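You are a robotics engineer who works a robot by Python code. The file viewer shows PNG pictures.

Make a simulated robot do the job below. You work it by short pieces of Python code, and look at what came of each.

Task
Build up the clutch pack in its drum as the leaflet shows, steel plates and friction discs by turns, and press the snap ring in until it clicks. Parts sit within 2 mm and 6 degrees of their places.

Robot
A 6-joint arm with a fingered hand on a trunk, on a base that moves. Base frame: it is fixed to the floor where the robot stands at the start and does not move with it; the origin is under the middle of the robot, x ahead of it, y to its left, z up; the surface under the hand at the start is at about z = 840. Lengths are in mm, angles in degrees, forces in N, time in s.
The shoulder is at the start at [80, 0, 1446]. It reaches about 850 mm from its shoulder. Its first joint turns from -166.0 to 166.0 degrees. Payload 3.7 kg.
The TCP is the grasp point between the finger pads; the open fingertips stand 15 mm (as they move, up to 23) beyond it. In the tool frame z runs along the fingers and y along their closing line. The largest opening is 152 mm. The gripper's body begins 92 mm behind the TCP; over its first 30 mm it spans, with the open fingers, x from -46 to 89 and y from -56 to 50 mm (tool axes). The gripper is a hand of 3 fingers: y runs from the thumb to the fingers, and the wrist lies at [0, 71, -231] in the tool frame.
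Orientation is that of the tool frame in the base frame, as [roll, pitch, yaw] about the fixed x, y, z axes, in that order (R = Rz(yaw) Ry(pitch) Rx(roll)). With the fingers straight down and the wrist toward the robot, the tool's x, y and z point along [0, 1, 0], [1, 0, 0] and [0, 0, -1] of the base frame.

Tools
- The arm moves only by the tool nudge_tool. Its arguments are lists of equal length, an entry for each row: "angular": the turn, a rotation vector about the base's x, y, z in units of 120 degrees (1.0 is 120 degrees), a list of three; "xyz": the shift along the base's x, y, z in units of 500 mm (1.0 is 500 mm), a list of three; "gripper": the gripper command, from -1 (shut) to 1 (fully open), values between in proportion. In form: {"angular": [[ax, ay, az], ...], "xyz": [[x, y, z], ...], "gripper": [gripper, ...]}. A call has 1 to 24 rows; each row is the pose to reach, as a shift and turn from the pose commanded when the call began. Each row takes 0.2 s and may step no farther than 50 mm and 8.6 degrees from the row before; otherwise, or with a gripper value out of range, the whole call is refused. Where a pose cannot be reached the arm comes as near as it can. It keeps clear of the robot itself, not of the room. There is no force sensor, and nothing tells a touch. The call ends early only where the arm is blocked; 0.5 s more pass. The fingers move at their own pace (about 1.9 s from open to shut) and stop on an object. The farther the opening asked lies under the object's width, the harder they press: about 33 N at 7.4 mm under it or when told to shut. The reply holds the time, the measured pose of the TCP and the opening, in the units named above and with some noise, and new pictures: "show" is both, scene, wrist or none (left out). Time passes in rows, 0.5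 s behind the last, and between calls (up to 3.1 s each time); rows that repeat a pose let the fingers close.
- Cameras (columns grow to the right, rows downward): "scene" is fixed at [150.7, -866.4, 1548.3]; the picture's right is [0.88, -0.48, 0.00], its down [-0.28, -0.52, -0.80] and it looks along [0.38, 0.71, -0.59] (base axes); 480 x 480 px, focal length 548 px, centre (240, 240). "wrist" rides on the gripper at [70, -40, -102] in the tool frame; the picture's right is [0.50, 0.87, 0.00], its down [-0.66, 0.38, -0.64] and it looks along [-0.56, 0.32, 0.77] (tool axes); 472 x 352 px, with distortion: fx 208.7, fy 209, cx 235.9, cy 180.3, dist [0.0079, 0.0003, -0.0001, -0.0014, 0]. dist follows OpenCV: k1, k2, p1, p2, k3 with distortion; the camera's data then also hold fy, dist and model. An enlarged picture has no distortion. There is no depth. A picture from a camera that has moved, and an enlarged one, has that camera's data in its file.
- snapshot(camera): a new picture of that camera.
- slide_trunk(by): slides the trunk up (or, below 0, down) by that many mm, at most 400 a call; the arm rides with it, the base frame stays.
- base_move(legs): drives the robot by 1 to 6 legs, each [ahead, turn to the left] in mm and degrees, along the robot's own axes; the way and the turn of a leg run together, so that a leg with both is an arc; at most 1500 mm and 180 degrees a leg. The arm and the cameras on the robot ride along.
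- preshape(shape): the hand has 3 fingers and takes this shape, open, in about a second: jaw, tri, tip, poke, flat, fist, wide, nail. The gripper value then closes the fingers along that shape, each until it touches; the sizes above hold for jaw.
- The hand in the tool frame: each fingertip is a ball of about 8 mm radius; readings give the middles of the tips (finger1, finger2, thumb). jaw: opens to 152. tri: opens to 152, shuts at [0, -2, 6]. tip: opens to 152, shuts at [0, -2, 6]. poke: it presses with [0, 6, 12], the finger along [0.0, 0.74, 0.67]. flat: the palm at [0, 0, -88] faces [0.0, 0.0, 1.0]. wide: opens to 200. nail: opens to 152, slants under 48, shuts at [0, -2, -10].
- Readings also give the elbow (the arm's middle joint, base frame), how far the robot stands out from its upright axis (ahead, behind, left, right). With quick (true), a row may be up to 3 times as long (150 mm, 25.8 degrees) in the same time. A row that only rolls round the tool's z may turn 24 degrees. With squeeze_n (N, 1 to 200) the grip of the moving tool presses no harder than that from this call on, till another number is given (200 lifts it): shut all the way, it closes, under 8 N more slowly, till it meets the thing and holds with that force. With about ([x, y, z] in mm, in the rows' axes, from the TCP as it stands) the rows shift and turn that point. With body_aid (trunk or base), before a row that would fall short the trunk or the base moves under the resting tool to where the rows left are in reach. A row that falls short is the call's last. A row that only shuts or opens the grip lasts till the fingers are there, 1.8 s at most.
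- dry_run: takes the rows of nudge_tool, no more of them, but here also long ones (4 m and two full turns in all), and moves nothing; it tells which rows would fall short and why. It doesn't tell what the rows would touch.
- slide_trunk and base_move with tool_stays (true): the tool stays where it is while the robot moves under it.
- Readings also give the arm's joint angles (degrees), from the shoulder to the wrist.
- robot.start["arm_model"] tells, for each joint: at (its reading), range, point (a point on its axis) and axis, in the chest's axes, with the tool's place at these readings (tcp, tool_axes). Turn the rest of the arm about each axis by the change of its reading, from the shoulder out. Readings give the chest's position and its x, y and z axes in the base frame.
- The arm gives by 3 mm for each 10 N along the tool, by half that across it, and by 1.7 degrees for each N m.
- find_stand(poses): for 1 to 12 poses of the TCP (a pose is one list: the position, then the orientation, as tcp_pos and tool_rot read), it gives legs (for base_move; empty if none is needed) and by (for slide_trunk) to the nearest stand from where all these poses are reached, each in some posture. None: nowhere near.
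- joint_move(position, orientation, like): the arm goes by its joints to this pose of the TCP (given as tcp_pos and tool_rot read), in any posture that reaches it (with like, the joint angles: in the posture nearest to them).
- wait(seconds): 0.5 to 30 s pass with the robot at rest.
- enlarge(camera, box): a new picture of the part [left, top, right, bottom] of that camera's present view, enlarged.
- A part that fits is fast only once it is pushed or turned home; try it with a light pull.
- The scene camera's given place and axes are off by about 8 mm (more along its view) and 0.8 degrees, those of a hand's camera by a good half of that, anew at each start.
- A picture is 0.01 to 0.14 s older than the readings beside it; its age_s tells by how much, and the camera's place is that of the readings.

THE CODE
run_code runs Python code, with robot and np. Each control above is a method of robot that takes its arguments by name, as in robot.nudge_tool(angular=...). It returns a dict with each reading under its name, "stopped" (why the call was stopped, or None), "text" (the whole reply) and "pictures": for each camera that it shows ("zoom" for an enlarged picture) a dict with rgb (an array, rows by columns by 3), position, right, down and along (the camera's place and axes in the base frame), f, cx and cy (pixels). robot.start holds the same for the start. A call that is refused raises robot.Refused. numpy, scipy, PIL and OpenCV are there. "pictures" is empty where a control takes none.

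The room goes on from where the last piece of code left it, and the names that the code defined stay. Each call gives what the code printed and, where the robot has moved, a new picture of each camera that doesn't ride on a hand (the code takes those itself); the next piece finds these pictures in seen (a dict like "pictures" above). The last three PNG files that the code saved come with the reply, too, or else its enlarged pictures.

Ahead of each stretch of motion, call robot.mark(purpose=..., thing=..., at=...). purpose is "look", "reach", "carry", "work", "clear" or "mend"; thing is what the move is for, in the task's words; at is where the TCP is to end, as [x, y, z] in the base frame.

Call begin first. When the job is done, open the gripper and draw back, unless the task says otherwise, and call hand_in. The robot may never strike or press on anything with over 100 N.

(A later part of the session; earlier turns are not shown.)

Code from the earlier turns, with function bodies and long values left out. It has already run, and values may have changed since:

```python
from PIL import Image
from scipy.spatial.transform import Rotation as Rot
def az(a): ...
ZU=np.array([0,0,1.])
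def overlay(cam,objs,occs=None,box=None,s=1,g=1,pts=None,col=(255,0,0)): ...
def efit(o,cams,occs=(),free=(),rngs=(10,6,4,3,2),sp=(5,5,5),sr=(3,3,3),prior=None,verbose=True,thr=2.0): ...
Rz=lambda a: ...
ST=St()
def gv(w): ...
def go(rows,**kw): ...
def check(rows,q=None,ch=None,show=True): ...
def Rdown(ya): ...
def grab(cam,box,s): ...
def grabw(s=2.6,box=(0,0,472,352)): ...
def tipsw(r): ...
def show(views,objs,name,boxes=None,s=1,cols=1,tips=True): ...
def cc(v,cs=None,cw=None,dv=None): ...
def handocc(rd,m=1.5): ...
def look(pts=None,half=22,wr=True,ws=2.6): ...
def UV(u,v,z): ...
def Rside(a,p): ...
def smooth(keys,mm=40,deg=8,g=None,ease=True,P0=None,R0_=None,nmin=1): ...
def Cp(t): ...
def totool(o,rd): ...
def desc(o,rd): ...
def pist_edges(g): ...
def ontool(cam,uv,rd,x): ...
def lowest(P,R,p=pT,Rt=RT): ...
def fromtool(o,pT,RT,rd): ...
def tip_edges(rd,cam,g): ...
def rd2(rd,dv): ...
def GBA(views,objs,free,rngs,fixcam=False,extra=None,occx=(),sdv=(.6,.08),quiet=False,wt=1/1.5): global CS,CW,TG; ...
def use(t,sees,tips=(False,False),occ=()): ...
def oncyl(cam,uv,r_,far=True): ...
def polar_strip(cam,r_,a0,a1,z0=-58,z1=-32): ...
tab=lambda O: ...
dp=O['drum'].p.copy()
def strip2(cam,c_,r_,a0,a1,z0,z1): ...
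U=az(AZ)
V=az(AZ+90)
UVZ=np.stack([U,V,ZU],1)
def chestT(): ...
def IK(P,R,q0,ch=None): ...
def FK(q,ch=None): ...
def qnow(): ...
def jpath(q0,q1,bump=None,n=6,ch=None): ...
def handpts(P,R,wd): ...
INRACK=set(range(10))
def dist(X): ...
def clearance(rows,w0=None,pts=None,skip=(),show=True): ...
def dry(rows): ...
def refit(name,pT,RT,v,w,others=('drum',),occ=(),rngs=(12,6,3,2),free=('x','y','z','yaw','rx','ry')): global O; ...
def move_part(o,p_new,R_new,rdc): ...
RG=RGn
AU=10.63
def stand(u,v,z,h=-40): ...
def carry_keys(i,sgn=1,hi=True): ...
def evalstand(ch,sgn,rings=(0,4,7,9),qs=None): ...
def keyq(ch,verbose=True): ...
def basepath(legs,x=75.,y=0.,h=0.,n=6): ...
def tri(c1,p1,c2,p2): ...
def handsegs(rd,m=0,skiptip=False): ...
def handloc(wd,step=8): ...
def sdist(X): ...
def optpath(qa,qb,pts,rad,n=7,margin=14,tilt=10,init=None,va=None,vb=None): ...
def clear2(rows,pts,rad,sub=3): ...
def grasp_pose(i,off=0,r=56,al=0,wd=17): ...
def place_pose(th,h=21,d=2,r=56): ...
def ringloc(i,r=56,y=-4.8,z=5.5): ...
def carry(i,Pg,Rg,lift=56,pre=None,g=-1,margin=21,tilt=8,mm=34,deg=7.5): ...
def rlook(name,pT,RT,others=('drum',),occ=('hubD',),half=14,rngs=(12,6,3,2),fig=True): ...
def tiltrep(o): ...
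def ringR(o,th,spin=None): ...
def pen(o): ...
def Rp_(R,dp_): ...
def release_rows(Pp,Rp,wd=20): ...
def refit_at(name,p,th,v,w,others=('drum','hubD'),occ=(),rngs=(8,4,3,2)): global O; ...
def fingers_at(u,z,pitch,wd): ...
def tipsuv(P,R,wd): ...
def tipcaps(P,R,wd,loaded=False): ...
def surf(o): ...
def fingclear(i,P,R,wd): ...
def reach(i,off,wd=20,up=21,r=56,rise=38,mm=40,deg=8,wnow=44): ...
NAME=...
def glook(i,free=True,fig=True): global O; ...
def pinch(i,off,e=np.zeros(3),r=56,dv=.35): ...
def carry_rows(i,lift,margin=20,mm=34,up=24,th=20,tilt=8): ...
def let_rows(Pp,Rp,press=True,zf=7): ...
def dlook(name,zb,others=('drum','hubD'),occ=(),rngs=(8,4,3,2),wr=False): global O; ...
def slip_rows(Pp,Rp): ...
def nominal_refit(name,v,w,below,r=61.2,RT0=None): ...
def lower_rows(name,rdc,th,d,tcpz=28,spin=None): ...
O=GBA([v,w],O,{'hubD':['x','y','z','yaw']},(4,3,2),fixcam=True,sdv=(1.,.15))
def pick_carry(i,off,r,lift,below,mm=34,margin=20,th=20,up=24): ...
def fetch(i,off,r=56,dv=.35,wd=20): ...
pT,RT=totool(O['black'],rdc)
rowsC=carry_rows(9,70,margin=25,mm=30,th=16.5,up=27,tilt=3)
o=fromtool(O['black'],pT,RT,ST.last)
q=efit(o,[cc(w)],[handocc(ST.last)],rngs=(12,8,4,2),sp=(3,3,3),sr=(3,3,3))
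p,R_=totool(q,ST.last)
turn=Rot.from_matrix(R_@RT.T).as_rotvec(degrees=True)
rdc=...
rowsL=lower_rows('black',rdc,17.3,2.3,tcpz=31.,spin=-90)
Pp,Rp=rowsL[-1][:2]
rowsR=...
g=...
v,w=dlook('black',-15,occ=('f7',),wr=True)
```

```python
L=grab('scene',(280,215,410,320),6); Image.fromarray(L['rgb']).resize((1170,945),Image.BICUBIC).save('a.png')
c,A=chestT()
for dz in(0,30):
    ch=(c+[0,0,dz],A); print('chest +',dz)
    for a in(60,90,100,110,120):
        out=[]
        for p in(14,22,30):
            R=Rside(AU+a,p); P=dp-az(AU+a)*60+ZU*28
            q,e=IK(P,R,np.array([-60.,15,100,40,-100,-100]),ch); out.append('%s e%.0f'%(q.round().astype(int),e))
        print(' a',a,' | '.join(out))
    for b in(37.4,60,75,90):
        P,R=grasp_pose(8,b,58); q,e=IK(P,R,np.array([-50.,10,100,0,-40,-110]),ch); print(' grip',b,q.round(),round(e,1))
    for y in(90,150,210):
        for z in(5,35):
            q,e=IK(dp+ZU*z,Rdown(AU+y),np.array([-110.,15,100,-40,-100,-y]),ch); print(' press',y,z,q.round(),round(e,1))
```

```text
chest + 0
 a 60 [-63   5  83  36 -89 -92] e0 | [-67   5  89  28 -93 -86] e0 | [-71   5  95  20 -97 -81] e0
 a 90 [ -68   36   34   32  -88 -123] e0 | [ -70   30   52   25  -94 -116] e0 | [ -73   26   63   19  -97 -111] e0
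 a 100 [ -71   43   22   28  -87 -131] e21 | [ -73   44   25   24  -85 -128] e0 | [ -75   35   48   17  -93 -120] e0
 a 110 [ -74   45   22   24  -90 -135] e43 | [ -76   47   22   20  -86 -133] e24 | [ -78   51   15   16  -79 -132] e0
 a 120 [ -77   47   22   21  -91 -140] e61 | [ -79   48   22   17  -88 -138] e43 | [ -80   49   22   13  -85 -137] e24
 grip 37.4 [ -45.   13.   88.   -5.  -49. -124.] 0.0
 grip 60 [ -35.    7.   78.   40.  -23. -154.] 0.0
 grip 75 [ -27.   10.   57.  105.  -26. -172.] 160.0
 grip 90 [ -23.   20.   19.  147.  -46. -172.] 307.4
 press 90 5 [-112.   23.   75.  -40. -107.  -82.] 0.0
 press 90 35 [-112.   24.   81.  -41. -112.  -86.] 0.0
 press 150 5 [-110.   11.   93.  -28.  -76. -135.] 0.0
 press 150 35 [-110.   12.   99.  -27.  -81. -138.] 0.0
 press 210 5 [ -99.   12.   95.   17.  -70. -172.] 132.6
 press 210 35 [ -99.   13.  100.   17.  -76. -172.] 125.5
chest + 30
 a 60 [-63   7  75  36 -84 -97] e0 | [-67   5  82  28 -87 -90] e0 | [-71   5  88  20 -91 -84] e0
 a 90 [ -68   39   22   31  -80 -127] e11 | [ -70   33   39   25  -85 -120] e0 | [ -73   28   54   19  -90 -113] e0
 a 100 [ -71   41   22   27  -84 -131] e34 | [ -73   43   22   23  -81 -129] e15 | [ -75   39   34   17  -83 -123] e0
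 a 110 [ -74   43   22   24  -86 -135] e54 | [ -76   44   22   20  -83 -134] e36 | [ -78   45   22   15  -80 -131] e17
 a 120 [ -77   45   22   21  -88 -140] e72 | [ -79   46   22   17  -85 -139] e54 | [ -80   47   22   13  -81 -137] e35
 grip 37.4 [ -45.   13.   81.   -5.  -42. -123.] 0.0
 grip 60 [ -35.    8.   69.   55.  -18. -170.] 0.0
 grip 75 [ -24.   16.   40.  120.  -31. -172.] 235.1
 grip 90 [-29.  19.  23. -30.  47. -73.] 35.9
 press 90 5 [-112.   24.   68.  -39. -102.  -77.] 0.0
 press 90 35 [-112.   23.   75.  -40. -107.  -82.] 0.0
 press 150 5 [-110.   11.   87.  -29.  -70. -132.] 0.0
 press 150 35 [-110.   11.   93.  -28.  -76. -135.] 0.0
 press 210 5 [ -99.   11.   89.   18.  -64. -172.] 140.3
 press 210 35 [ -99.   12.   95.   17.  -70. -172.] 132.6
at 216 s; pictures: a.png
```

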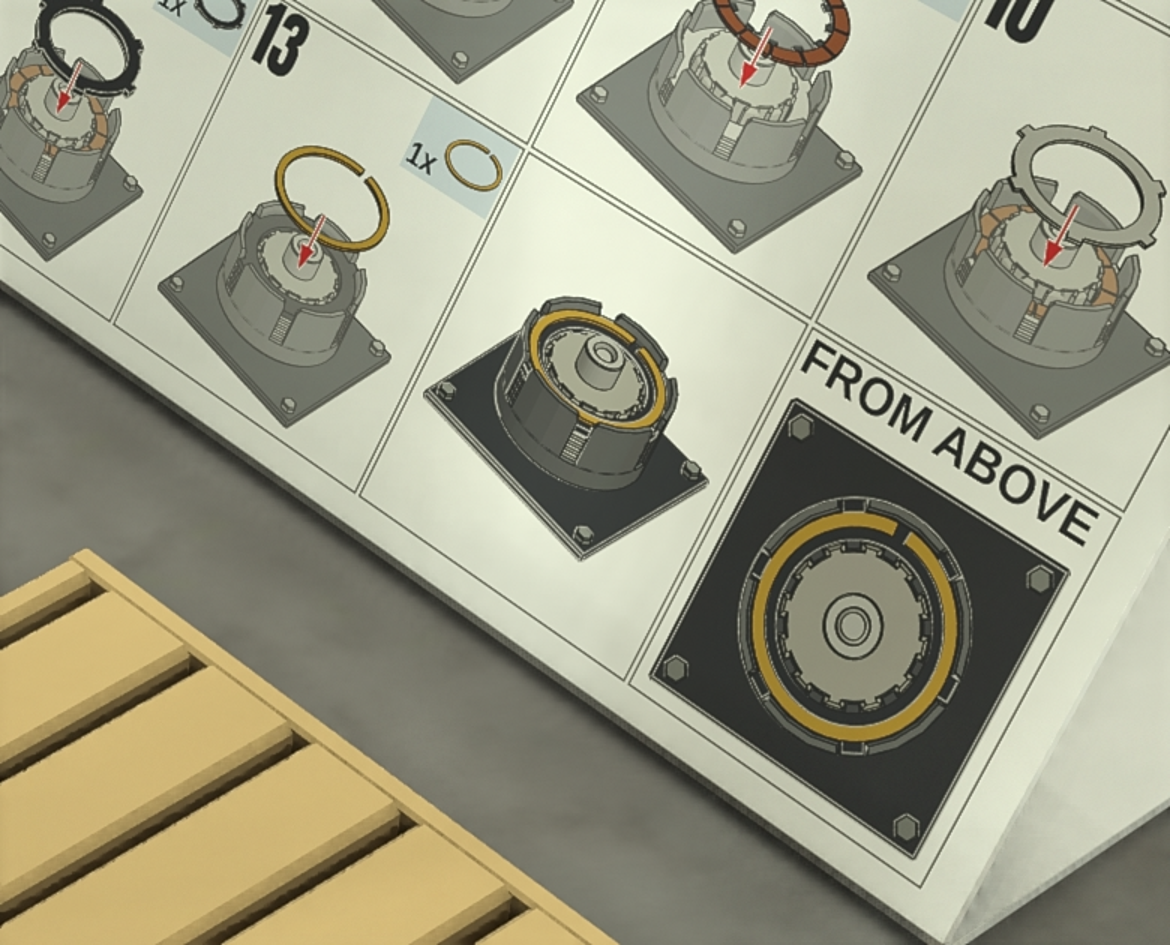

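```python
rows,Pg=fetch(8,-17.6,57.8,dv=.45,wd=20)
robot.mark(purpose='reach',thing=NAME[8],at=Pg.round(1).tolist())
r=go(rows); v,w,rdc,e=glook(8); pT,RT=totool(O['snap'],rdc); print(pT,RT.round(3))
T=(tipsw(rdc)-O['snap'].p)@O['snap'].R; print('tips r',np.hypot(T[:,0],T[:,1]),'angle',np.degrees(np.arctan2(T[:,1],T[:,0])),'z',T[:,2])
```

```text
ik 0.0 28.5 cost 24.9 rows 16 clear [26 28 33 40 55 68 80 85 90 85 64 43 29 25 24 14]
z [966, 973, 979, 983, 987, 990, 994, 997, 1001, 1005, 1008, 1011, 1012, 1009, 1001, 987]
rows 16 max err 28.7 min [-110.  -14.   11.  -44. -113. -115.] max [-64.  65. 126.  -3. -70.  12.] end [ -66.   63.   11.  -44.  -70. -111.] max step 38.7
dry: would fall short: row 15, 16 (row 15: the arm is stretched; short by 18.0 mm and 8.0 degrees; the last pose is in reach with the trunk moved by -100.0 mm; with body_aid the robot looks for a place from which the rows are in reach)
Traceback (most recent call last):
  File "code134", line 2, in <module>
    rows,Pg=fetch(8,-17.6,57.8,dv=.45,wd=20)
            ~~~~~^^^^^^^^^^^^^^^^^^^^^^^^^^^
  File "code128", line 3, in fetch
    rows,Pg,Rg=reach(i,off,r=r,wd=wd); Pg=Pg+V*dv; g=rows[-1][2]
               ~~~~~^^^^^^^^^^^^^^^^^
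  File "code104", line 13, in reach
    check(rows); assert dry(rows)
                        ~~~^^^^^^
AssertionError
at 216 s; pictures: scene
```

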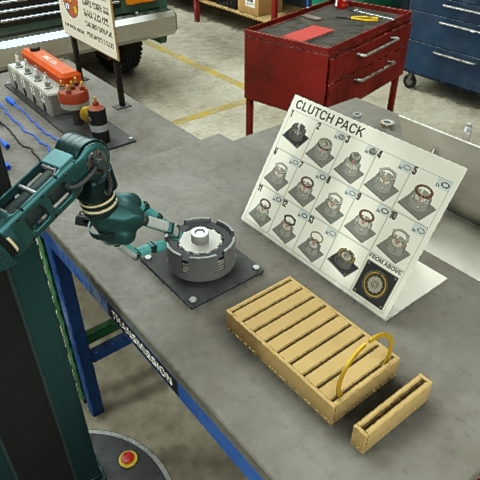

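```python
def snap_place(a,th=13.3,d=1.8,z=27.,r=63.4):
    R=Rside(AU+a,th); Ua=az(AU+a); c=R@[0,-4.7,r]; return dp+Ua*(d-c@Ua)+ZU*z,R
for a in(-25,-21):
    P,R=snap_place(a); print(a,IK(P,R,qnow()))
    rows=[(P+ZU*20,R,ST.g),(P,R,ST.g),(P+ZU*4,Rside(AU+a,45),ST.g),(P+ZU*10-az(AU+a)*18,Rside(AU+a,45),ST.g)]; check(rows); dry(rows)
rows,Pg=fetch(8,31.4,57.8,dv=.45,wd=20)
print([(P@UVZ).round().astype(int).tolist() for P,R,g in rows])
```

```text
-25 (array([-140.21,   -9.01,   97.73,  -35.23,  -77.37,   74.78]), np.float64(0.0002741567086838625))
rows 4 max err 0.0 min [-140.   -9.   98.  -35. -108.   51.] max [-122.   -1.  113.   -4.  -77.   75.] end [-125.   -2.  113.   -4. -108.   54.] max step 31.1
dry: would fall short: row 1, 2, 3 (row 1: the arm would meet the robot's body; short by 11.0 mm and 11.0 degrees; another posture of the arm reaches the last pose; with body_aid the robot looks for a place from which the rows are in reach)
-21 (array([-138.46,  -11.86,  100.28,  -34.21,  -73.85,   70.07]), np.float64(6.0092954812195264e-05))
rows 4 max err 0.0 min [-138.  -12.  100.  -34. -108.   46.] max [-121.   -2.  115.   -4.  -74.   70.] end [-123.   -4.  115.   -4. -108.   48.] max step 32.2
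dry: would fall short: row 1, 2, 3 (row 1: the arm would meet the robot's body; short by 7.0 mm and 8.0 degrees; another posture of the arm reaches the last pose; with body_aid the robot looks for a place from which the rows are in reach)
ik 0.0 0.0 cost 22.1 rows 15 clear [27 29 39 53 68 84 86 89 92 92 60 36 30 26 14]
z [966, 976, 983, 989, 993, 996, 999, 1001, 1002, 1003, 1003, 1001, 998, 991, 979]
rows 15 max err 0.0 min [-110.  -14.   92.  -16. -107. -125.] max [-46.  16. 129.  -4. -59.  12.] end [ -47.   16.   92.   -9.  -59. -125.] max step 15.3
dry: every row is in reach
finger room {} rows 22
rows 22 max err 0.0 min [-110.  -14.   87.  -16. -107. -125.] max [-46.  16. 129.  -4. -55.  12.] end [ -48.   16.   87.  -11.  -55. -123.] max step 15.3
dry: every row is in reach
[[387, -160, 967], [388, -175, 976], [391, -202, 984], [394, -239, 989], [397, -277, 993], [399, -314, 997], [402, -352, 999], [405, -389, 1001], [408, -427, 1003], [411, -465, 1003], [414, -502, 1003], [418, -538, 1002], [422, -559, 999], [427, -571, 992], [435, -571, 979], [440, -571, 971], [444, -571, 964], [446, -571, 961], [446, -571, 961], [446, -571, 961], [446, -571, 961], [446, -571, 961]]
at 216 s; pictures: scene
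```

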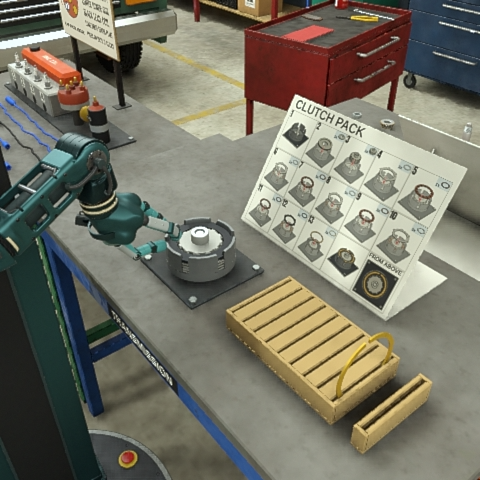

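```python
def snap_grasp(ang_,beta,r=57.8,dv=.45):
    """pinch at ang_ degrees from the top (toward the robot positive), the hand leaning beta"""
    R=Rot.from_rotvec(-V*np.radians(beta)).as_matrix()@Rdown(AU+90); G=RG[8].p+r*(ZU*np.cos(np.radians(ang_))-U*np.sin(np.radians(ang_)))
    return G-R@[0,-4.25-dv,5.8],R
c,A=chestT()
for dz in(0,-40,-70,-100):
    ch=(c+[0,0,dz],A); out=[]
    for an,b in((-14.6,-14.6),(-14.6,-9),(-14.6,-7),(-14.6,-5)):
        P,R=snap_grasp(an,b); q,e=IK(P,R,np.array([-60.,45,45,-38,-70,-115]),ch); out.append('%s e%.0f'%(q.round().astype(int),e))
    print(dz,' | '.join(out))
    out=[]
    for a,p in((22,13),(22,45),(14,13),(14,45)):
        P,R=snap_place(a); q,e=IK(P,Rside(AU+a,p),qnow(),ch); out.append('%s e%.0f'%(q.round().astype(int),e))
    q,e=IK(dp+ZU*35,Rdown(AU+150),np.array([-110.,15,100,-40,-100,-140]),ch); print('    place',' | '.join(out),'press',q.round(),round(e))
for b in(-9,-7,-5):
    P,R=snap_grasp(-14.6,b); dry([(P+ZU*40,R,ST.g),(P,R,ST.g)])
for a in(14,16,-10,-13):
    P,R=snap_place(a); dry([(P+ZU*20,R,ST.g),(P,R,ST.g),(P+ZU*4,Rside(AU+a,45),ST.g)])
```

```text
0 [ -65   63    5  -45  -64 -107] e21 | [ -64   61    9  -44  -62 -106] e1 | [ -63   52   30  -40  -69 -114] e0 | [ -63   49   37  -38  -70 -116] e0
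    place [-81 -21 107  25 -57 -44] e0 | [ -94   -7  116    2 -104  -23] e0 | [-93 -24 109  13 -50 -21] e0 | [ -99   -8  117    1 -104  -10] e0 press [-110.   12.   99.  -27.  -81. -138.] 0
-40 [ -65   61   18  -43  -73 -115] e6 | [ -64   52   39  -39  -78 -120] e0 | [ -63   50   44  -38  -78 -121] e0 | [ -63   47   49  -36  -79 -122] e0
    place [-81 -22 116  23 -65 -40] e0 | [ -94   -5  123    2 -113  -22] e0 | [-93 -25 118  11 -58 -19] e0 | [ -99   -6  124    1 -113   -9] e0 press [-110.   14.  105.  -27.  -88. -142.] 0
-70 [ -65   60   28  -42  -79 -120] e0 | [ -64   52   47  -38  -83 -125] e0 | [ -63   50   51  -37  -84 -125] e0 | [ -63   48   55  -36  -84 -126] e0
    place [-81 -22 123  22 -71 -38] e0 | [ -94   -3  128    2 -115  -22] e29 | [-93 -25 125  11 -64 -18] e0 | [ -99   -4  129    1 -115   -9] e28 press [-110.   16.  109.  -27.  -94. -144.] 0
-100 [ -65   58   38  -41  -86 -126] e0 | [ -64   52   52  -38  -88 -128] e0 | [ -63   50   56  -37  -88 -129] e0 | [ -63   49   59  -36  -88 -129] e0
    place [-81 -21 129  21 -77 -35] e0 | [ -94    0  134    3 -115  -22] e74 | [-93 -24 131  10 -71 -16] e0 | [ -99   -1  135    1 -115   -9] e73 press [-110.   19.  112.  -27.  -99. -147.] 0
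dry: would fall short: row 1 (row 1: joint 5 at its end (1 is at the shoulder); short by 330.0 mm and 80.0 degrees; another posture of the arm reaches the last pose; with body_aid the robot looks for a place from which the rows are in reach)
dry: would fall short: row 1 (row 1: joint 5 at its end (1 is at the shoulder); short by 322.0 mm and 78.0 degrees; another posture of the arm reaches the last pose; with body_aid the robot looks for a place from which the rows are in reach)
dry: would fall short: row 1 (row 1: joint 5 at its end (1 is at the shoulder); short by 319.0 mm and 76.0 degrees; another posture of the arm reaches the last pose; with body_aid the robot looks for a place from which the rows are in reach)
dry: every row is in reach
dry: every row is in reach
dry: would fall short: row 2 (row 2: the arm would meet the robot's body; short by 4.0 mm and 0.0 degrees; another posture of the arm reaches the last pose; with body_aid the robot looks for a place from which the rows are in reach)
dry: would fall short: row 2 (row 2: the arm would meet the robot's body; short by 16.0 mm and 0.0 degrees; another posture of the arm reaches the last pose; with body_aid the robot looks for a place from which the rows are in reach)
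at 216 s; pictures: scene
```

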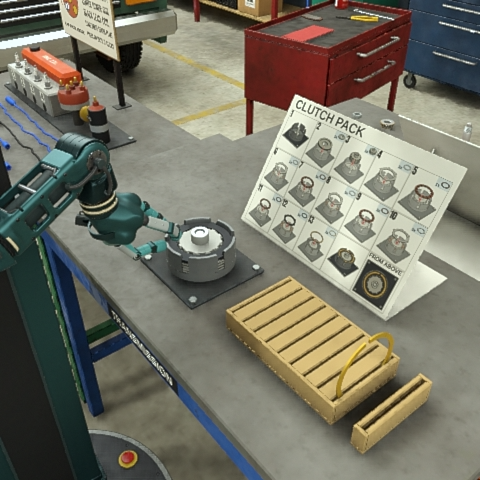

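```python
_gp=grasp_pose
def grasp_pose(i,off=0,r=56,al=0,wd=17):
    return snap_grasp(-14.6,-7,r,0) if i==8 else _gp(i,off,r,al,wd)
rows,Pg=fetch(8,0,57.5,dv=.45,wd=20)
robot.mark(purpose='reach',thing=NAME[8],at=Pg.round(1).tolist())
r=go(rows); v,w,rdc,e=glook(8); pT,RT=totool(O['snap'],rdc); print(pT,RT.round(3))
T=(tipsw(rdc)-O['snap'].p)@O['snap'].R; print('tips r',np.hypot(T[:,0],T[:,1]),'angle',np.degrees(np.arctan2(T[:,1],T[:,0])),'z',T[:,2])
```

```text
ik 0.0 0.0 cost 25.2 rows 16 clear [26 28 35 43 60 73 84 89 93 87 61 35 24 24 24 13]
z [966, 974, 981, 986, 990, 994, 997, 1001, 1004, 1007, 1009, 1010, 1010, 1008, 1003, 989]
rows 16 max err 0.0 min [-110.  -14.   37.  -39. -113. -119.] max [-62.  51. 126.  -3. -74.  12.] end [ -63.   51.   37.  -39.  -74. -117.] max step 16.2
dry: every row is in reach
finger room {} rows 23
rows 23 max err 0.0 min [-110.  -14.   29.  -40. -113. -119.] max [-62.  52. 126.  -3. -69.  12.] end [ -63.   52.   29.  -40.  -69. -114.] max step 16.2
dry: every row is in reach
t 222.3 stopped None tcp [ 590.2 -470.   969.3] err [-0.7  -0.31  0.76] rot err [-0.15  0.28  0.58] w 4.0 tips [[5.3, 2.8, 5.0], [-5.5, 2.8, 4.3], [0.3, -9.7, 5.0]] q [-63.4, 52.0, 0.0, 30.6, -39.8, -69.3, -114.4] chest [87.6, -121.2, 1449.3]
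tcp by camera data [ 590.95 -470.07  969.86]
[(0, 'snap', 113, 0.11), (1, 'snap', 93, 0.12)]
snap [ 578.11 -476.75  908.56] yaw -169.22 sd [0.55 0.53 0.94]
dv {222.3: [0.23, -0.74, -0.26, 0.03, 0.01, -0.04]}
true-cmd (u,v,z) [-0.65 -0.94  0.51] [-0.07  0.31  0.54]
ring moved [1.34 0.12 1.43] [ 0.05 -2.21 -0.07]
tips - ring [[7.3, 6.4, 56.2], [18.1, 6.5, 55.5], [12.4, -6.1, 55.6]]
[ 5.45 -3.44 61.68] [[ 0.29  0.96  0.01]
 [-0.    0.01 -1.  ]
 [-0.96  0.29  0.  ]]
tips r [56.66 58.38 56.94] angle [-17.02 -27.68 -22.19] z [-6.42 -6.53  6.03]
at 222 s; pictures: scene, a.png, b.png
```

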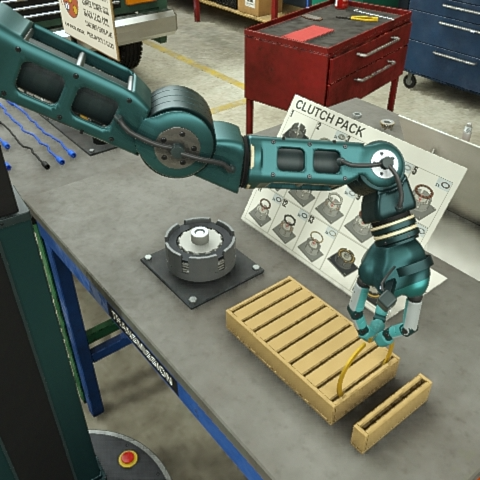

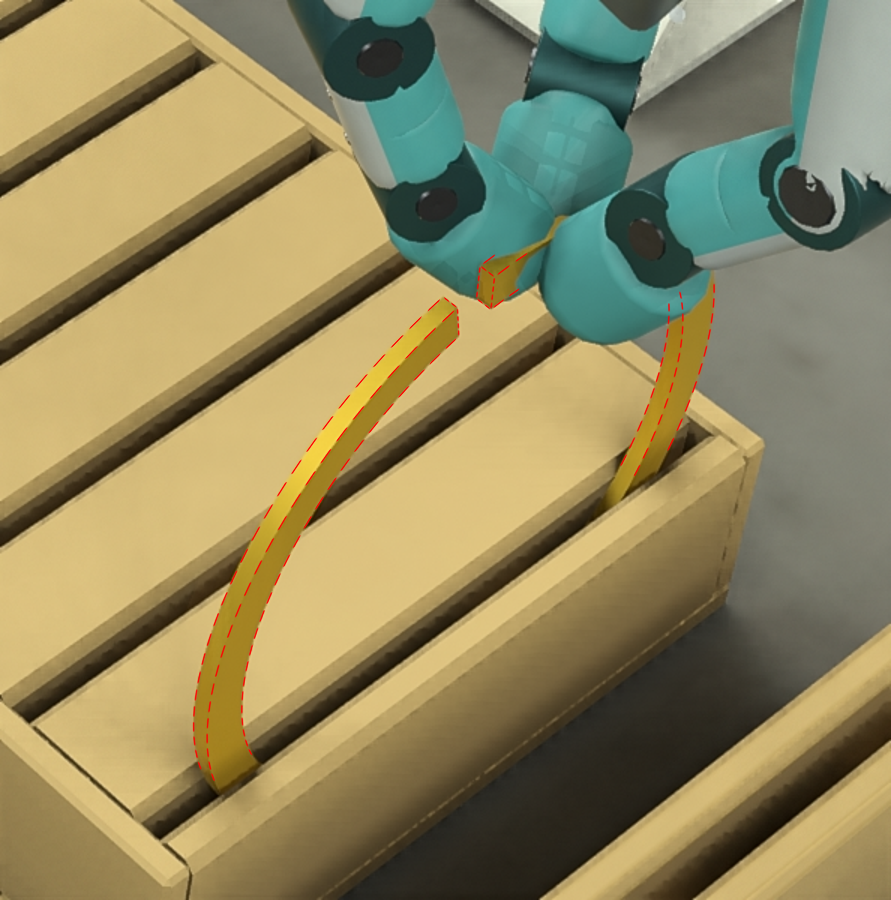

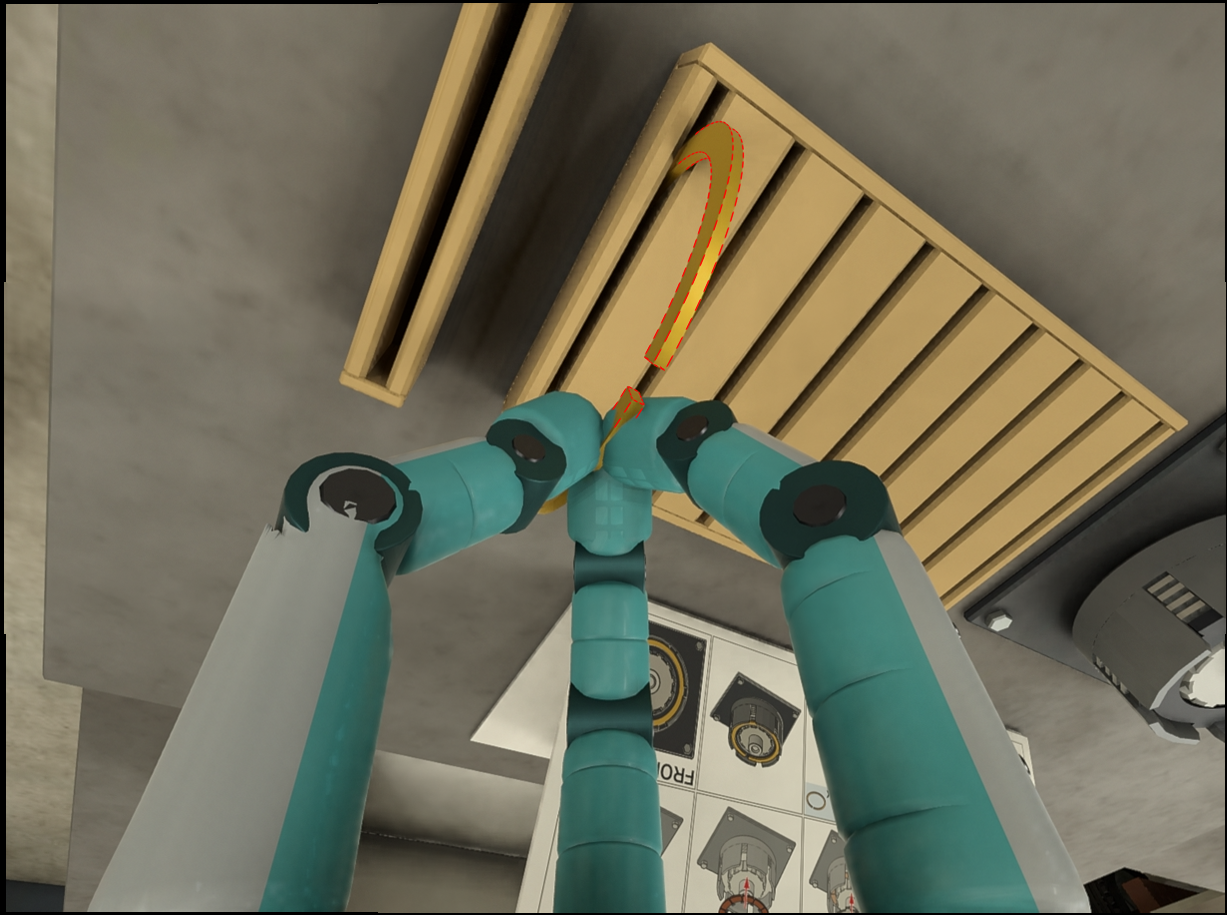

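```python
Fz=np.diag([1.,-1,-1]); PSI=22.
def snapR(th,gap=180.): return Rot.from_rotvec(az(AU+PSI+90)*np.radians(th)).as_matrix()@Rz(AU+gap)@Fz
def snap_tcp(th,d,z,pT,RT):
    R=snapR(th)@RT.T; return dp+az(AU+PSI)*d+ZU*z-R@pT,R
Pp,Rp=snap_tcp(13.3,1.8,7.5,pT,RT); print((Pp-dp)@UVZ,Rot.from_matrix(Rp@Rside(AU+17,13.3).T).as_rotvec(degrees=True))
def carry_to(i,lift,Pp,Rp,up=22,margin=21,mm=34,tilt=8,rl=None):
    Hx,Hr=handloc(10,14); pts=np.vstack([Hx,rl]); rad=np.r_[Hr,np.full(len(rl),2.)]
    Pg,Rg=ST.P,ST.R; Pb=Pp+ZU*(up+18)
    qa,e1=IK(Pg+ZU*lift,Rg,qnow()); qb,e2=IK(Pb,Rp,np.array([-90.,-22,115,15,-58,-25]))
    n=7; init=[]; q=qa
    for s in np.linspace(0,1,n+2)[1:-1]:
        P=(Pg+ZU*lift)*(1-s*s)+Pb*s*s+ZU*60*np.sin(np.pi*s**.8)*(1-.5*s); q,e=IK(P,Rside(AU+17+73*(1-s**2),14+76*(1-s)**1.5),q); init.append(q)
    INRACK.discard(i)
    K,Q,c=optpath(qa,qb,pts,rad,init=np.array(init),va=ZU,margin=margin,tilt=tilt)
    rows=smooth([(Pg+ZU*lift*.5,Rg),(Pg+ZU*lift,Rg)]+K+[(Pb,Rp),(Pp+ZU*up,Rp)],mm=mm,deg=7.5,g=-1)
    cl=clear2(rows,pts,rad); print('ik',round(e1,1),round(e2,1),'cost %.1f'%c,'rows',len(rows),'clear',cl.round().astype(int))
    print('x tilt',[int(np.degrees(np.arcsin(R[2,0]))) for P,R,g in rows]); print('z',[int(P[2]) for P,R,g in rows])
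    o=check(rows); assert dry(rows) and cl[3:-2].min()>10 and o[:,6].max()<1
    return rows
a_=np.radians(np.arange(0,360,10)); rl=np.stack([62*np.cos(a_),62*np.sin(a_),0*a_],1)@RT.T+pT
rowsC=carry_to(8,56,Pp,Rp,up=18,rl=rl)
robot.mark(purpose='carry',thing=NAME[8],at=Pp.round(1).tolist())
go(rowsC)
v,w,rdc=rlook('snap',pT,RT,others=('drum','hubD','black'),occ=(),fig=True); tiltrep(O['snap'])
```

```text
[-53.42 -21.53  25.33] [-1.6  -0.69  0.21]
ik 0.0 0.0 cost 14.7 rows 19 clear [-24 -13  13  22  26  29  32  36  38  42  45  50  30  26  23  22  25  26   9]
x tilt [7, 7, 4, 2, 0, -1, -3, -4, -5, -6, -6, -6, -6, -5, -5, -4, -3, -1, -1]
z [985, 1018, 1030, 1034, 1034, 1034, 1032, 1028, 1024, 1019, 1014, 1009, 1004, 1000, 995, 990, 986, 976, 960]
rows 19 max err 0.0 min [ -88.  -23.   37.  -39. -106. -123.] max [-54.  50. 118.  23. -56. -29.] end [-88. -23. 112.  16. -56. -30.] max step 13.7
dry: every row is in reach
t 226.6 stopped None tcp [440.1 -97.4 962.8] err [-0.6  -0.15  2.41] rot err [-0.27  0.16  0.25] w 4.0 tips [[5.3, 2.8, 5.0], [-5.5, 2.8, 4.3], [0.3, -9.7, 5.0]] q [-87.8, -23.1, 0.0, 112.8, 15.3, -56.4, -29.7] chest [88.1, -121.1, 1449.3]
tcp by camera data [440.3  -98.85 961.32]
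[(0, 'snap', 130, 0.77), (0, 'drum', 134, 0.15), (0, 'hubD', 114, 0.2), (0, 'black', 134, 0.18), (1, 'snap', 146, 0.54), (1, 'drum', 126, 0.19), (1, 'hubD', 109, 0.19), (1, 'black', 118, 0.2)]
snap [491.41 -66.02 943.27] yaw -170.89 sd [0.18 0.15 0.08]
dv {226.6: [0.41, 0.36, -1.29, 0.08, 0.05, -0.03]}
true tcp - cmd [-0.19  0.21  1.12] part - drum (u,v,z) [ 2.18 -0.19 26.21]
in tool [ 3.99 -3.51 62.11] turn in pinch (x sag,y spin,z roll) [-0.05 -1.15 -0.14]
centre [ 2.18 -0.19 26.21] tilt u 12.49 v 5.39 x axis az from U 179.09
at 227 s; pictures: scene, a.png, b.png
```

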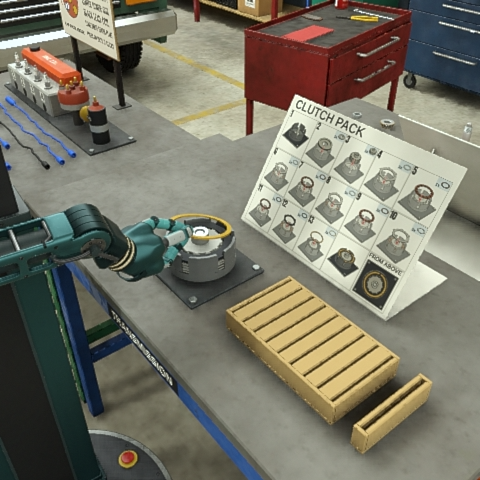

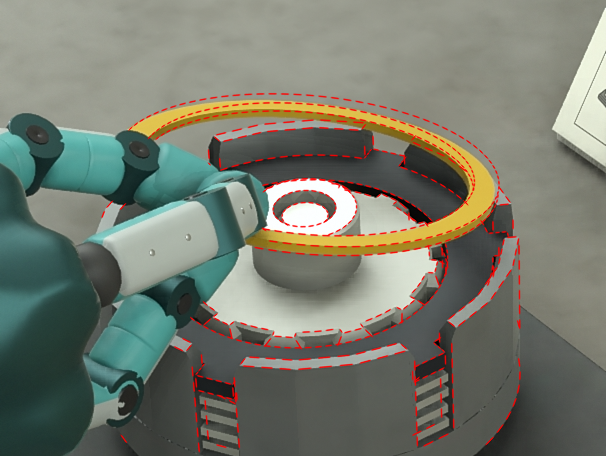

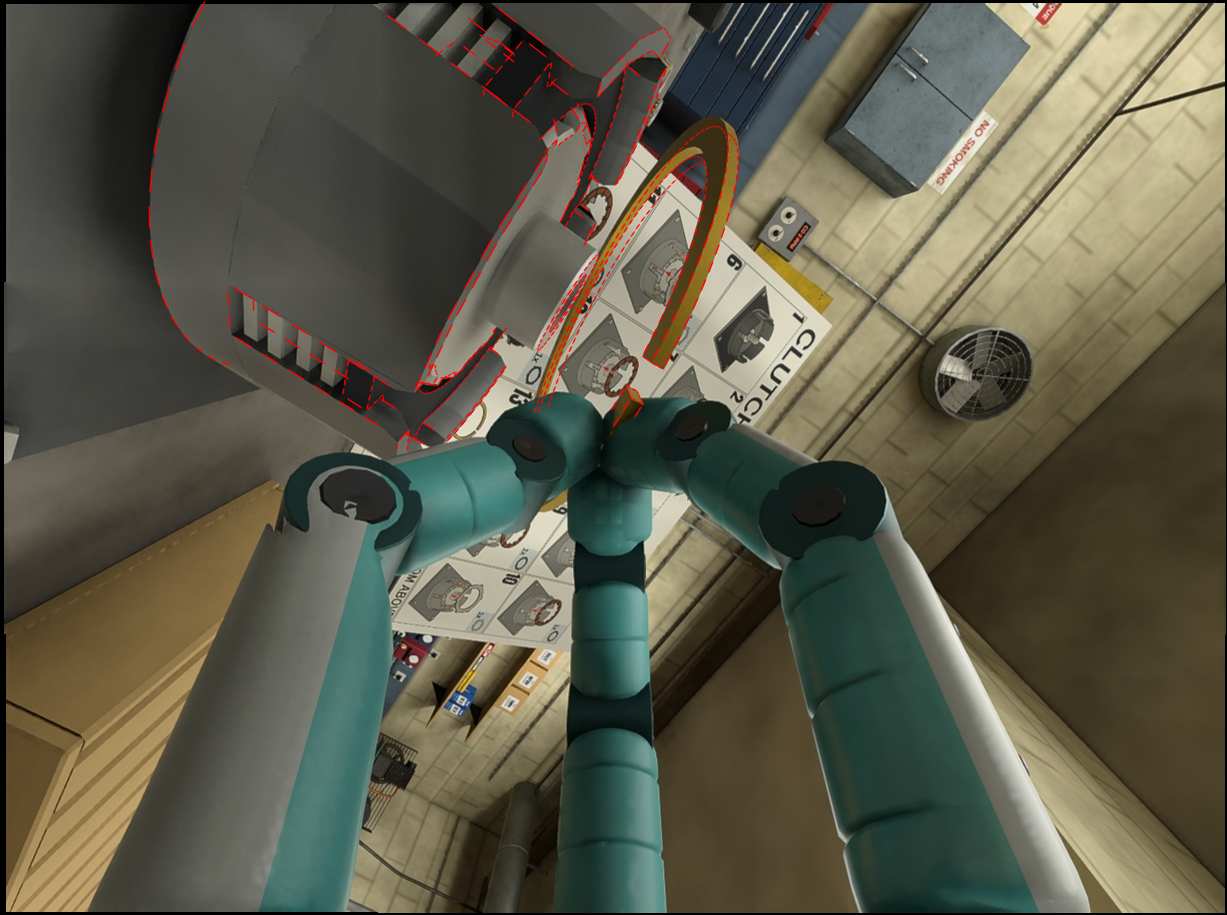

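```python
import io,contextlib
best=None
for sag in(1,2,3,4):
  for sp in(0,1):
    D=Rot.from_euler('xy',[sag,sp],degrees=True).as_matrix(); G=np.array([0,-3.5,5]); p0=G+D@(pT-G)
    o=fromtool(O['snap'],p0,D@RT,rdc); q=efit(o,[cc(v),cc(w)],[O['drum'],O['hubD'],handocc(rdc)],rngs=(8,5,3,2),sp=(2,2,2),sr=(2,2,2),verbose=False)
    print(sag,sp,q.inl,totool(q,rdc)[0])
    if best is None or q.inl>best.inl: best=q
O['snap']=best; O=GBA([v,w],O,{'snap':['x','y','z','yaw','rx','ry']},(3,2),fixcam=True,sdv=(1.,.1)); rdc=rd2(v['rd'],v['dv'])
pT1,RT1=totool(O['snap'],rdc); print(pT1,Rot.from_matrix(RT1@RT.T).as_rotvec(degrees=True)); tiltrep(O['snap'])
show([v],[O['snap'],O['drum'],O['hubD']],'a.png',tips=False,s=1.6)
```

```text
1 0 368 [ 5.55 -5.09 61.88]
1 1 368 [ 5.56 -5.09 61.88]
2 0 368 [ 5.55 -5.09 61.88]
2 1 368 [ 5.56 -5.09 61.88]
3 0 177 [ 6.96 -6.62 61.8 ]
3 1 177 [ 6.98 -6.62 61.82]
4 0 137 [ 6.94 -7.01 63.49]
4 1 175 [ 7.06 -6.67 61.94]
[(0, 'snap', 201, 0.23), (0, 'drum', 131, 0.15), (0, 'hubD', 114, 0.2), (0, 'black', 135, 0.18), (1, 'snap', 188, 0.19), (1, 'drum', 126, 0.19), (1, 'hubD', 108, 0.21), (1, 'black', 118, 0.19)]
snap [490.2  -64.96 941.72] yaw -169.69 sd [0.1  0.09 0.06]
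dv {226.6: [0.44, 0.37, -1.29, 0.07, 0.06, -0.03]}
[ 5.56 -5.09 61.88] [ 1.52  0.19 -0.24]
centre [ 1.19  1.08 24.67] tilt u 13.99 v 5.99 x axis az from U -179.60
at 227 s; pictures: a.png
```

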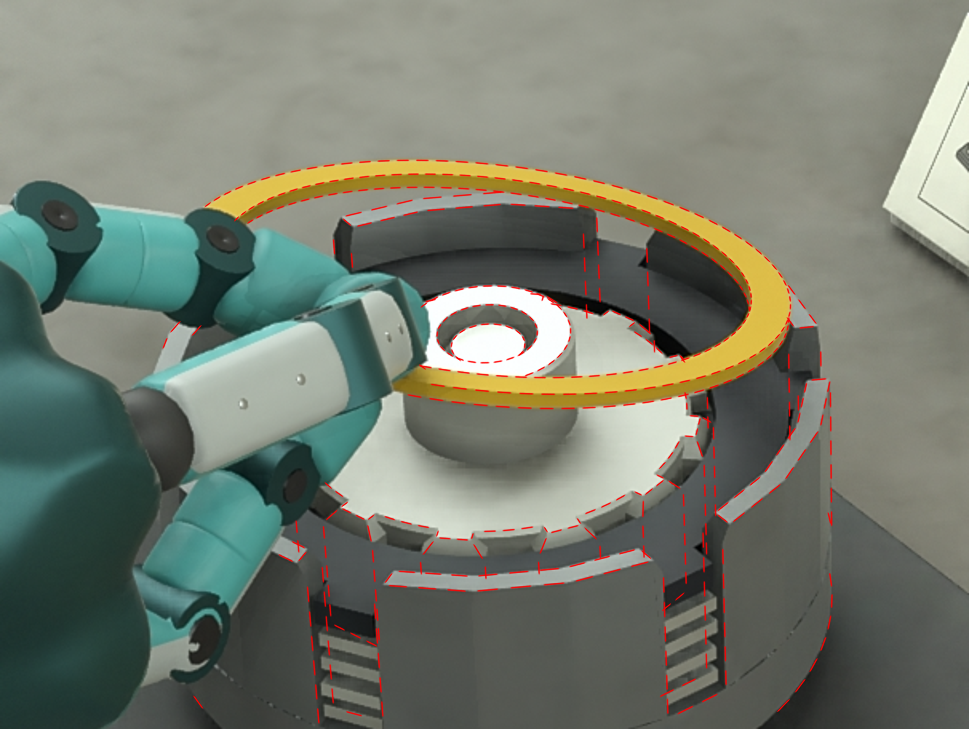

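```python
o=O['snap']; th,d,zc=14.6,1.9,9.2
Pp,Rp=move_part(o,dp+az(AU+PSI)*d+ZU*zc,snapR(th),rdc); e=rdc['tcp_pos']-ST.P; Pp=Pp+.5*e
q=o.copy(); q.R=snapR(th); q.p=dp+az(AU+PSI)*d+ZU*zc; print('tcp',(Pp-dp)@UVZ,'lowest',q.edges()[...,2].min()-dp[2],pen(q))
z0=(ST.P-Pp)[2]; rowsL=[(Pp+ZU*z0*.62,Rp,-1),(Pp+ZU*3,Rp,-1),(Pp,Rp,-1),(Pp,Rp,-1)]
p0=np.degrees(np.arctan2(-Rp[2,2],Rp[2,1])); Ua=az(AU+PSI); Xh=Rp[:,0]*[1,1,0]; Xh/=np.linalg.norm(Xh)
B0=Pp+Rp@[0,-9.7,5]; print('pitch',p0,'thumb',(B0-dp)@Ua,(B0-dp)[2],(B0-dp)@az(AU+PSI+90))
def ball(u,z,p,wd):
    R=Rot.from_rotvec(Xh*np.radians(p-p0)).as_matrix()@Rp; B=B0+Ua*(u-(B0-dp)@Ua); B[2]=dp[2]+z
    return B-R@[0,-(wd/2+8),6],R,gv(wd)
rowsR=[(Pp+ZU*2,Rp,gv(14)),ball(-55.5,13.5,20,14),ball(-57,11.8,28,20),ball(-59.5,10.6,36,20),ball(-64,10.5,43,20),ball(-70,10.5,46,20),ball(-75,11,47,20)]
print([((P-dp)@UVZ).round(1).tolist() for P,R,g in rowsR])
check(rowsL+rowsR); assert dry(rowsL+rowsR)
r=go(rowsL+rowsR)
def slook(z0=-7.5,wr=True):
    global O
    a=np.radians(np.arange(0,360,30)); pts=np.vstack([dp+72*np.stack([np.cos(a),np.sin(a),0*a],1)+[0,0,8],dp+72*np.stack([np.cos(a),np.sin(a),0*a],1)+[0,0,-45]])
    v,w=look(pts,half=10)
    for x in(v,w): x['see']=['drum','hubD']; x['occ']=[]
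    GBA([v,w],O,{},(8,4,3,2),fixcam=True,sdv=(1.,.15),quiet=True); rdc=rd2(v['rd'],v['dv']); best=None
    for dz in(0,1.5,3,4.5):
        o=O['snap'].copy(); o.R=snapR(0); o.p=dp+ZU*(z0+dz); q=efit(o,[cc(v),cc(w)],[O['drum'],O['hubD'],handocc(rdc)],rngs=(8,5,3,2),sp=(2,2,2),sr=(2,2,4),verbose=False); print(dz,q.inl,((q.p-dp)@UVZ).round(2),end=' | ')
        if best is None or q.inl>best.inl: best=q
    O['snap']=best; print(); tiltrep(best); print('true-cmd',(rdc['tcp_pos']-ST.P)@UVZ,'tips',((tipsw(rdc)-dp)@UVZ).round(1).tolist())
    ob=[best,O['drum'],O['hubD'],handocc(rdc)]
    Image.fromarray(overlay(cc(v),[best],ob,s=1.8,g=.8)).save('a.png')
    if wr: Image.fromarray(overlay(cc(w),[best],ob,g=.7)).save('b.png')
    return v,w,rdc
v,w,rdc=slook()
```

```text
tcp [-53.21 -21.48  27.88] lowest -7.904925222238717 (0, 0)
pitch 12.916461174703098 thumb -54.71822661816996 17.307579775680438 -0.5156644042657391
[[-53.2, -21.5, 29.9], [-51.9, -21.0, 29.6], [-49.8, -20.4, 30.5], [-49.6, -20.6, 28.7], [-51.7, -21.7, 27.8], [-56.5, -23.7, 27.3], [-60.8, -25.5, 27.7]]
rows 11 max err 0.0 min [ -97.  -23.  108.   -0. -106.  -31.] max [-88.  -7. 117.  17. -52. -16.] end [ -96.   -7.  117.   -0. -106.  -16.] max step 13.8
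dry: every row is in reach
t 229.2 stopped None tcp [ 433.1 -102.3  946.4] err [-1.06  0.18  1.68] rot err [-0.22 -0.02  0.51] w 22.4 tips [[14.7, 9.2, 5.9], [-16.5, 9.0, 6.0], [0.4, -18.9, 6.8]] q [-96.4, -7.3, 0.0, 117.4, -0.6, -106.9, -16.9] chest [87.1, -121.1, 1449.3]
tcp by camera data [ 434.83 -103.34  945.86]
0 134 [ 0.2  -0.2  -6.26] | 1.5 273 [ 0.2   0.12 -5.7 ] | 3 273 [ 0.2   0.12 -5.69] | 4.5 154 [-0.11 -0.3  -2.96] | 
centre [ 0.2   0.12 -5.7 ] tilt u 0.09 v 0.04 x axis az from U 179.94
true-cmd [-0.45 -0.12  1.16] tips [[-55.6, -8.2, 30.4], [-46.0, -37.9, 31.0], [-70.0, -28.5, 11.0]]
at 229 s; pictures: scene, a.png, b.png
```

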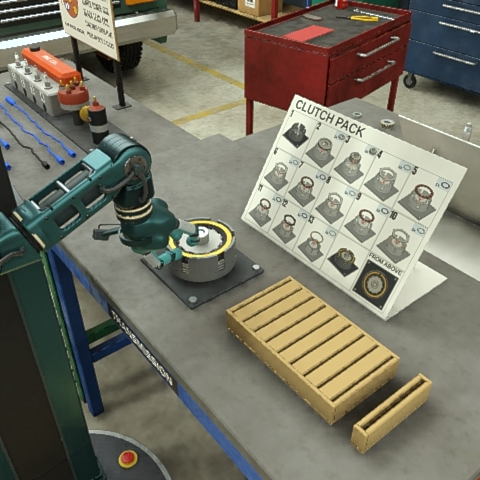

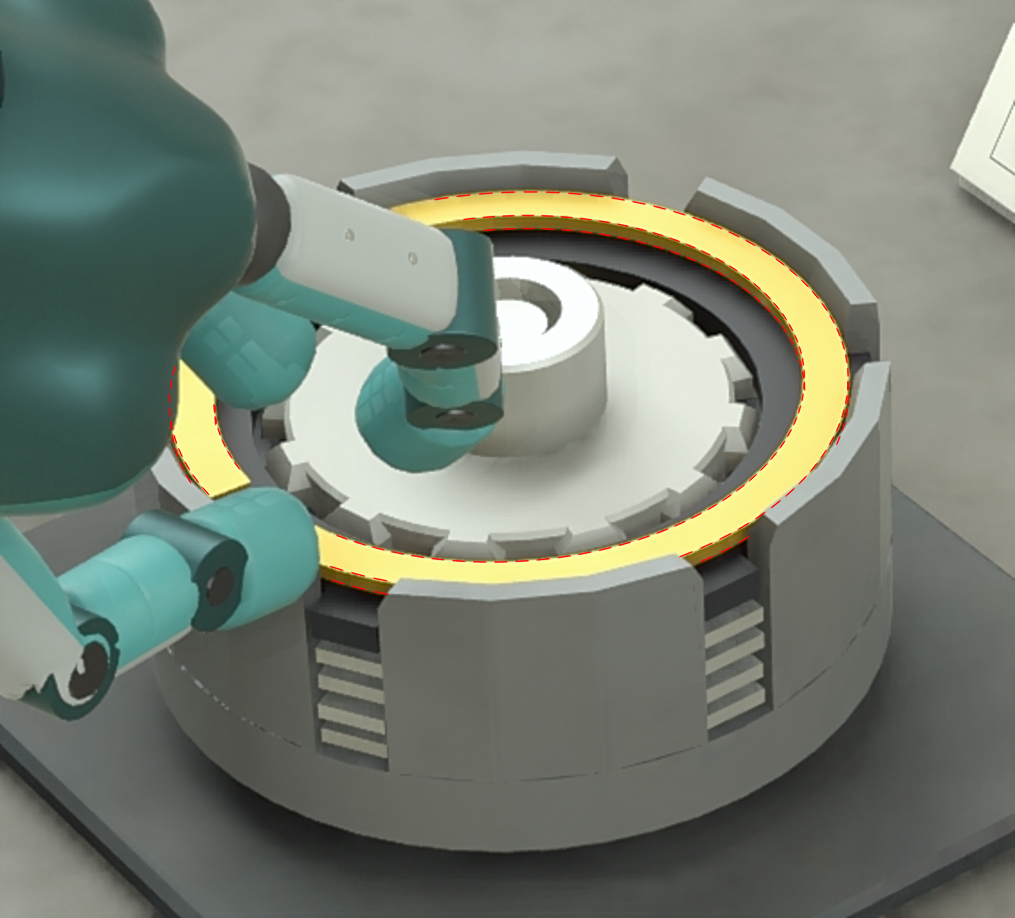

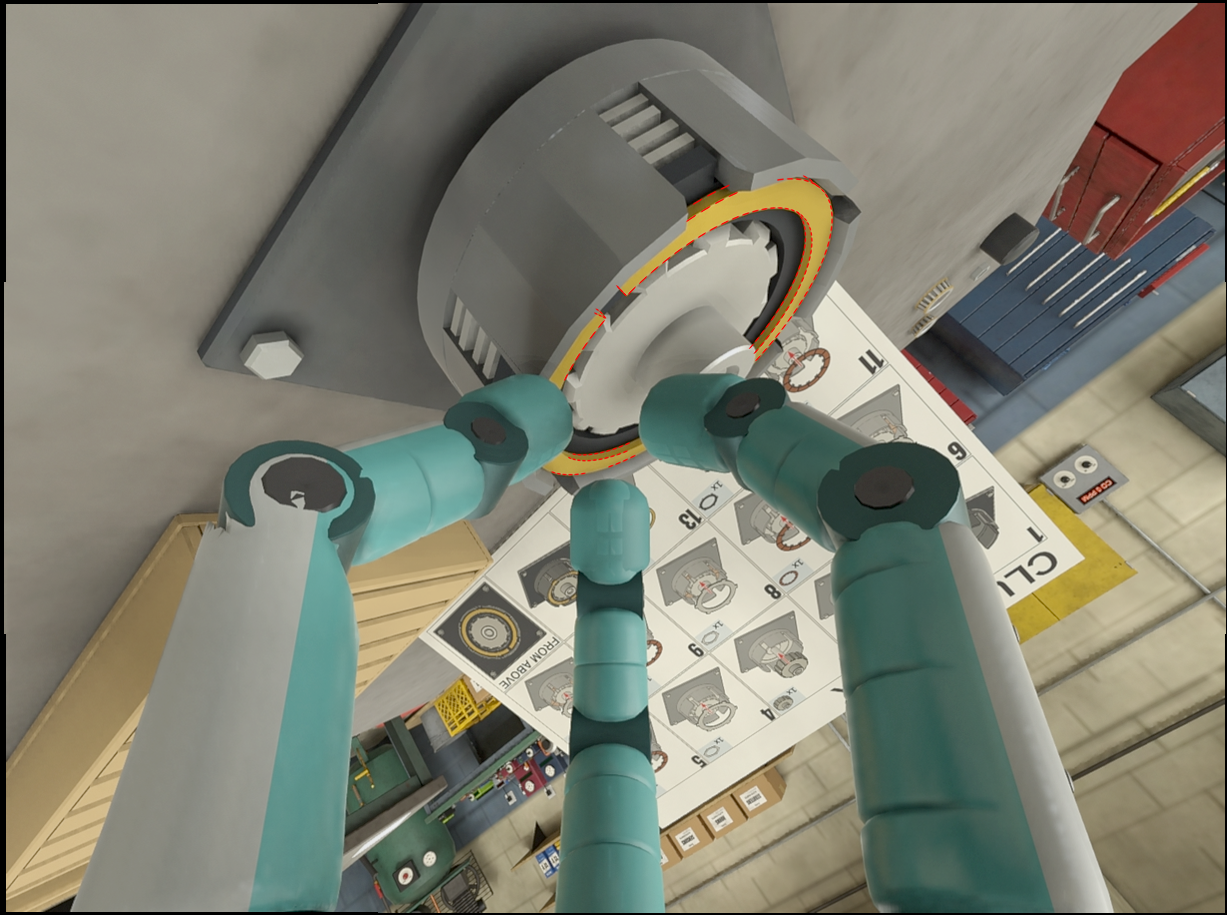

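```python
def press_path(yaw,zb=34):
    Rb=Rdown(AU+yaw); Pb=dp+ZU*zb; Pa=ST.P+ZU*10; Ra=ST.R
    qa,e1=IK(Pa,Ra,qnow()); qb,e2=IK(Pb,Rb,np.array([-110.,15,100,-40,-100,-yaw]))
    Hx,Hr=handloc(40,10); n=6; init=[]; q=qa
    for s in np.linspace(0,1,n+2)[1:-1]:
        q,e=IK(Pa+(Pb-Pa)*s+ZU*10*np.sin(np.pi*s),Rside(AU+17+(yaw-17)*s**.7,47+43*s**2),q); init.append(q)
    K,Q,c=optpath(qa,qb,Hx,Hr,n=n,init=np.array(init),margin=9,tilt=0)
    rows=smooth([(Pa,Ra)]+K+[(Pb,Rb),(dp+ZU*20,Rb)],mm=30,deg=8); N=len(rows)
    W=np.interp(np.arange(N),[0,N-9,N-3,N],[20,20,100,100]); rows=[(P,R,gv(w_)) for (P,R,g),w_ in zip(rows,W)]
    cl=[]
    for k,(P,R,g) in enumerate(rows):
        m=[]
        for w_ in(W[max(k-2,0)],W[min(k+1,N-1)]):
            Hx,Hr=handloc(w_); m.append((sdist(Hx@R.T+P)-Hr).min())
        cl.append(int(min(m)))
    print(yaw,'ik',round(e1,1),round(e2,1),'cost %.1f'%c,'clear',cl); print([((P-dp)@UVZ).round().astype(int).tolist() for P,R,g in rows]); check(rows); dry(rows); return rows
rA=press_path(90); rB=press_path(150)
```

```text
90 ik 0.0 0.0 cost 3.1 clear [12, 14, 15, 15, 10, 7, 4, 3, 4, 7, 12, 17, 4]
[[-61, -25, 38], [-54, -25, 41], [-47, -25, 41], [-39, -23, 40], [-32, -22, 39], [-26, -19, 37], [-20, -17, 35], [-14, -14, 34], [-10, -11, 33], [-6, -7, 33], [-3, -3, 33], [0, 0, 34], [0, 0, 20]]
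rows 13 max err 0.0 min [-112.   -7.   78.  -41. -112.  -86.] max [ -96.   24.  119.   -1. -109.  -18.] end [-112.   24.   78.  -41. -110.  -84.] max step 8.5
dry: every row is in reach
150 ik 0.0 0.0 cost 6.8 clear [12, 13, 14, 15, 16, 17, 18, 18, 19, 17, 14, 11, 10, 9, 11, 14, 17, 18, 4]
[[-61, -25, 38], [-58, -24, 40], [-54, -23, 40], [-51, -22, 41], [-47, -20, 41], [-44, -19, 41], [-40, -17, 41], [-37, -16, 41], [-33, -15, 41], [-29, -13, 41], [-25, -12, 40], [-22, -10, 40], [-18, -9, 39], [-14, -7, 39], [-11, -5, 38], [-7, -4, 37], [-2, -1, 36], [0, 0, 34], [0, 0, 20]]
rows 19 max err 0.0 min [-110.   -7.   96.  -28. -109. -138.] max [-96.  12. 119.  -1. -78. -18.] end [-110.   12.   96.  -28.  -78. -136.] max step 8.3
dry: every row is in reach
at 229 s; pictures: scene
```

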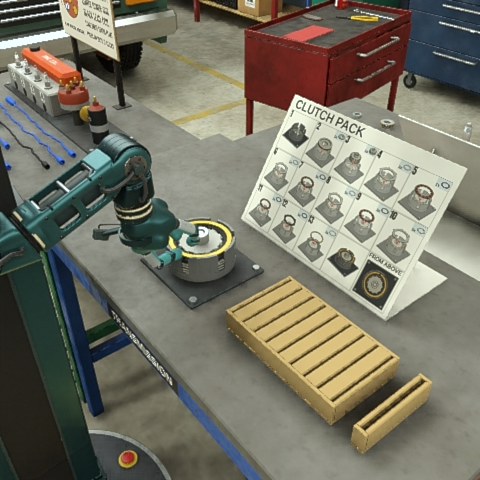

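```python
for w_ in(20,30,40,55,70,85,100):
    Hx,Hr=handloc(w_); print(w_,[int((sdist(Hx@R.T+P)-Hr).min()) for P,R,g in rA])
print([round((g+1)*76) for P,R,g in rA])
```

```text
20 [12, 14, 15, 15, 14, 13, 11, 8, 6, 4, 4, 6, -7]
30 [10, 11, 12, 12, 11, 11, 11, 10, 8, 6, 6, 7, -4]
40 [9, 9, 9, 9, 9, 8, 9, 9, 10, 9, 8, 9, 0]
55 [10, 8, 5, 4, 4, 4, 5, 6, 8, 11, 13, 13, 4]
70 [13, 10, 5, 1, 0, 1, 2, 4, 6, 9, 13, 17, 4]
85 [18, 14, 8, 3, 0, -2, 0, 1, 4, 8, 12, 17, 4]
100 [24, 19, 14, 8, 3, 0, -2, -1, 2, 7, 12, 17, 4]
[20, 20, 20, 20, 20, 33, 47, 60, 73, 87, 100, 100, 100]
at 229 s; pictures: none, as the robot has not moved
```

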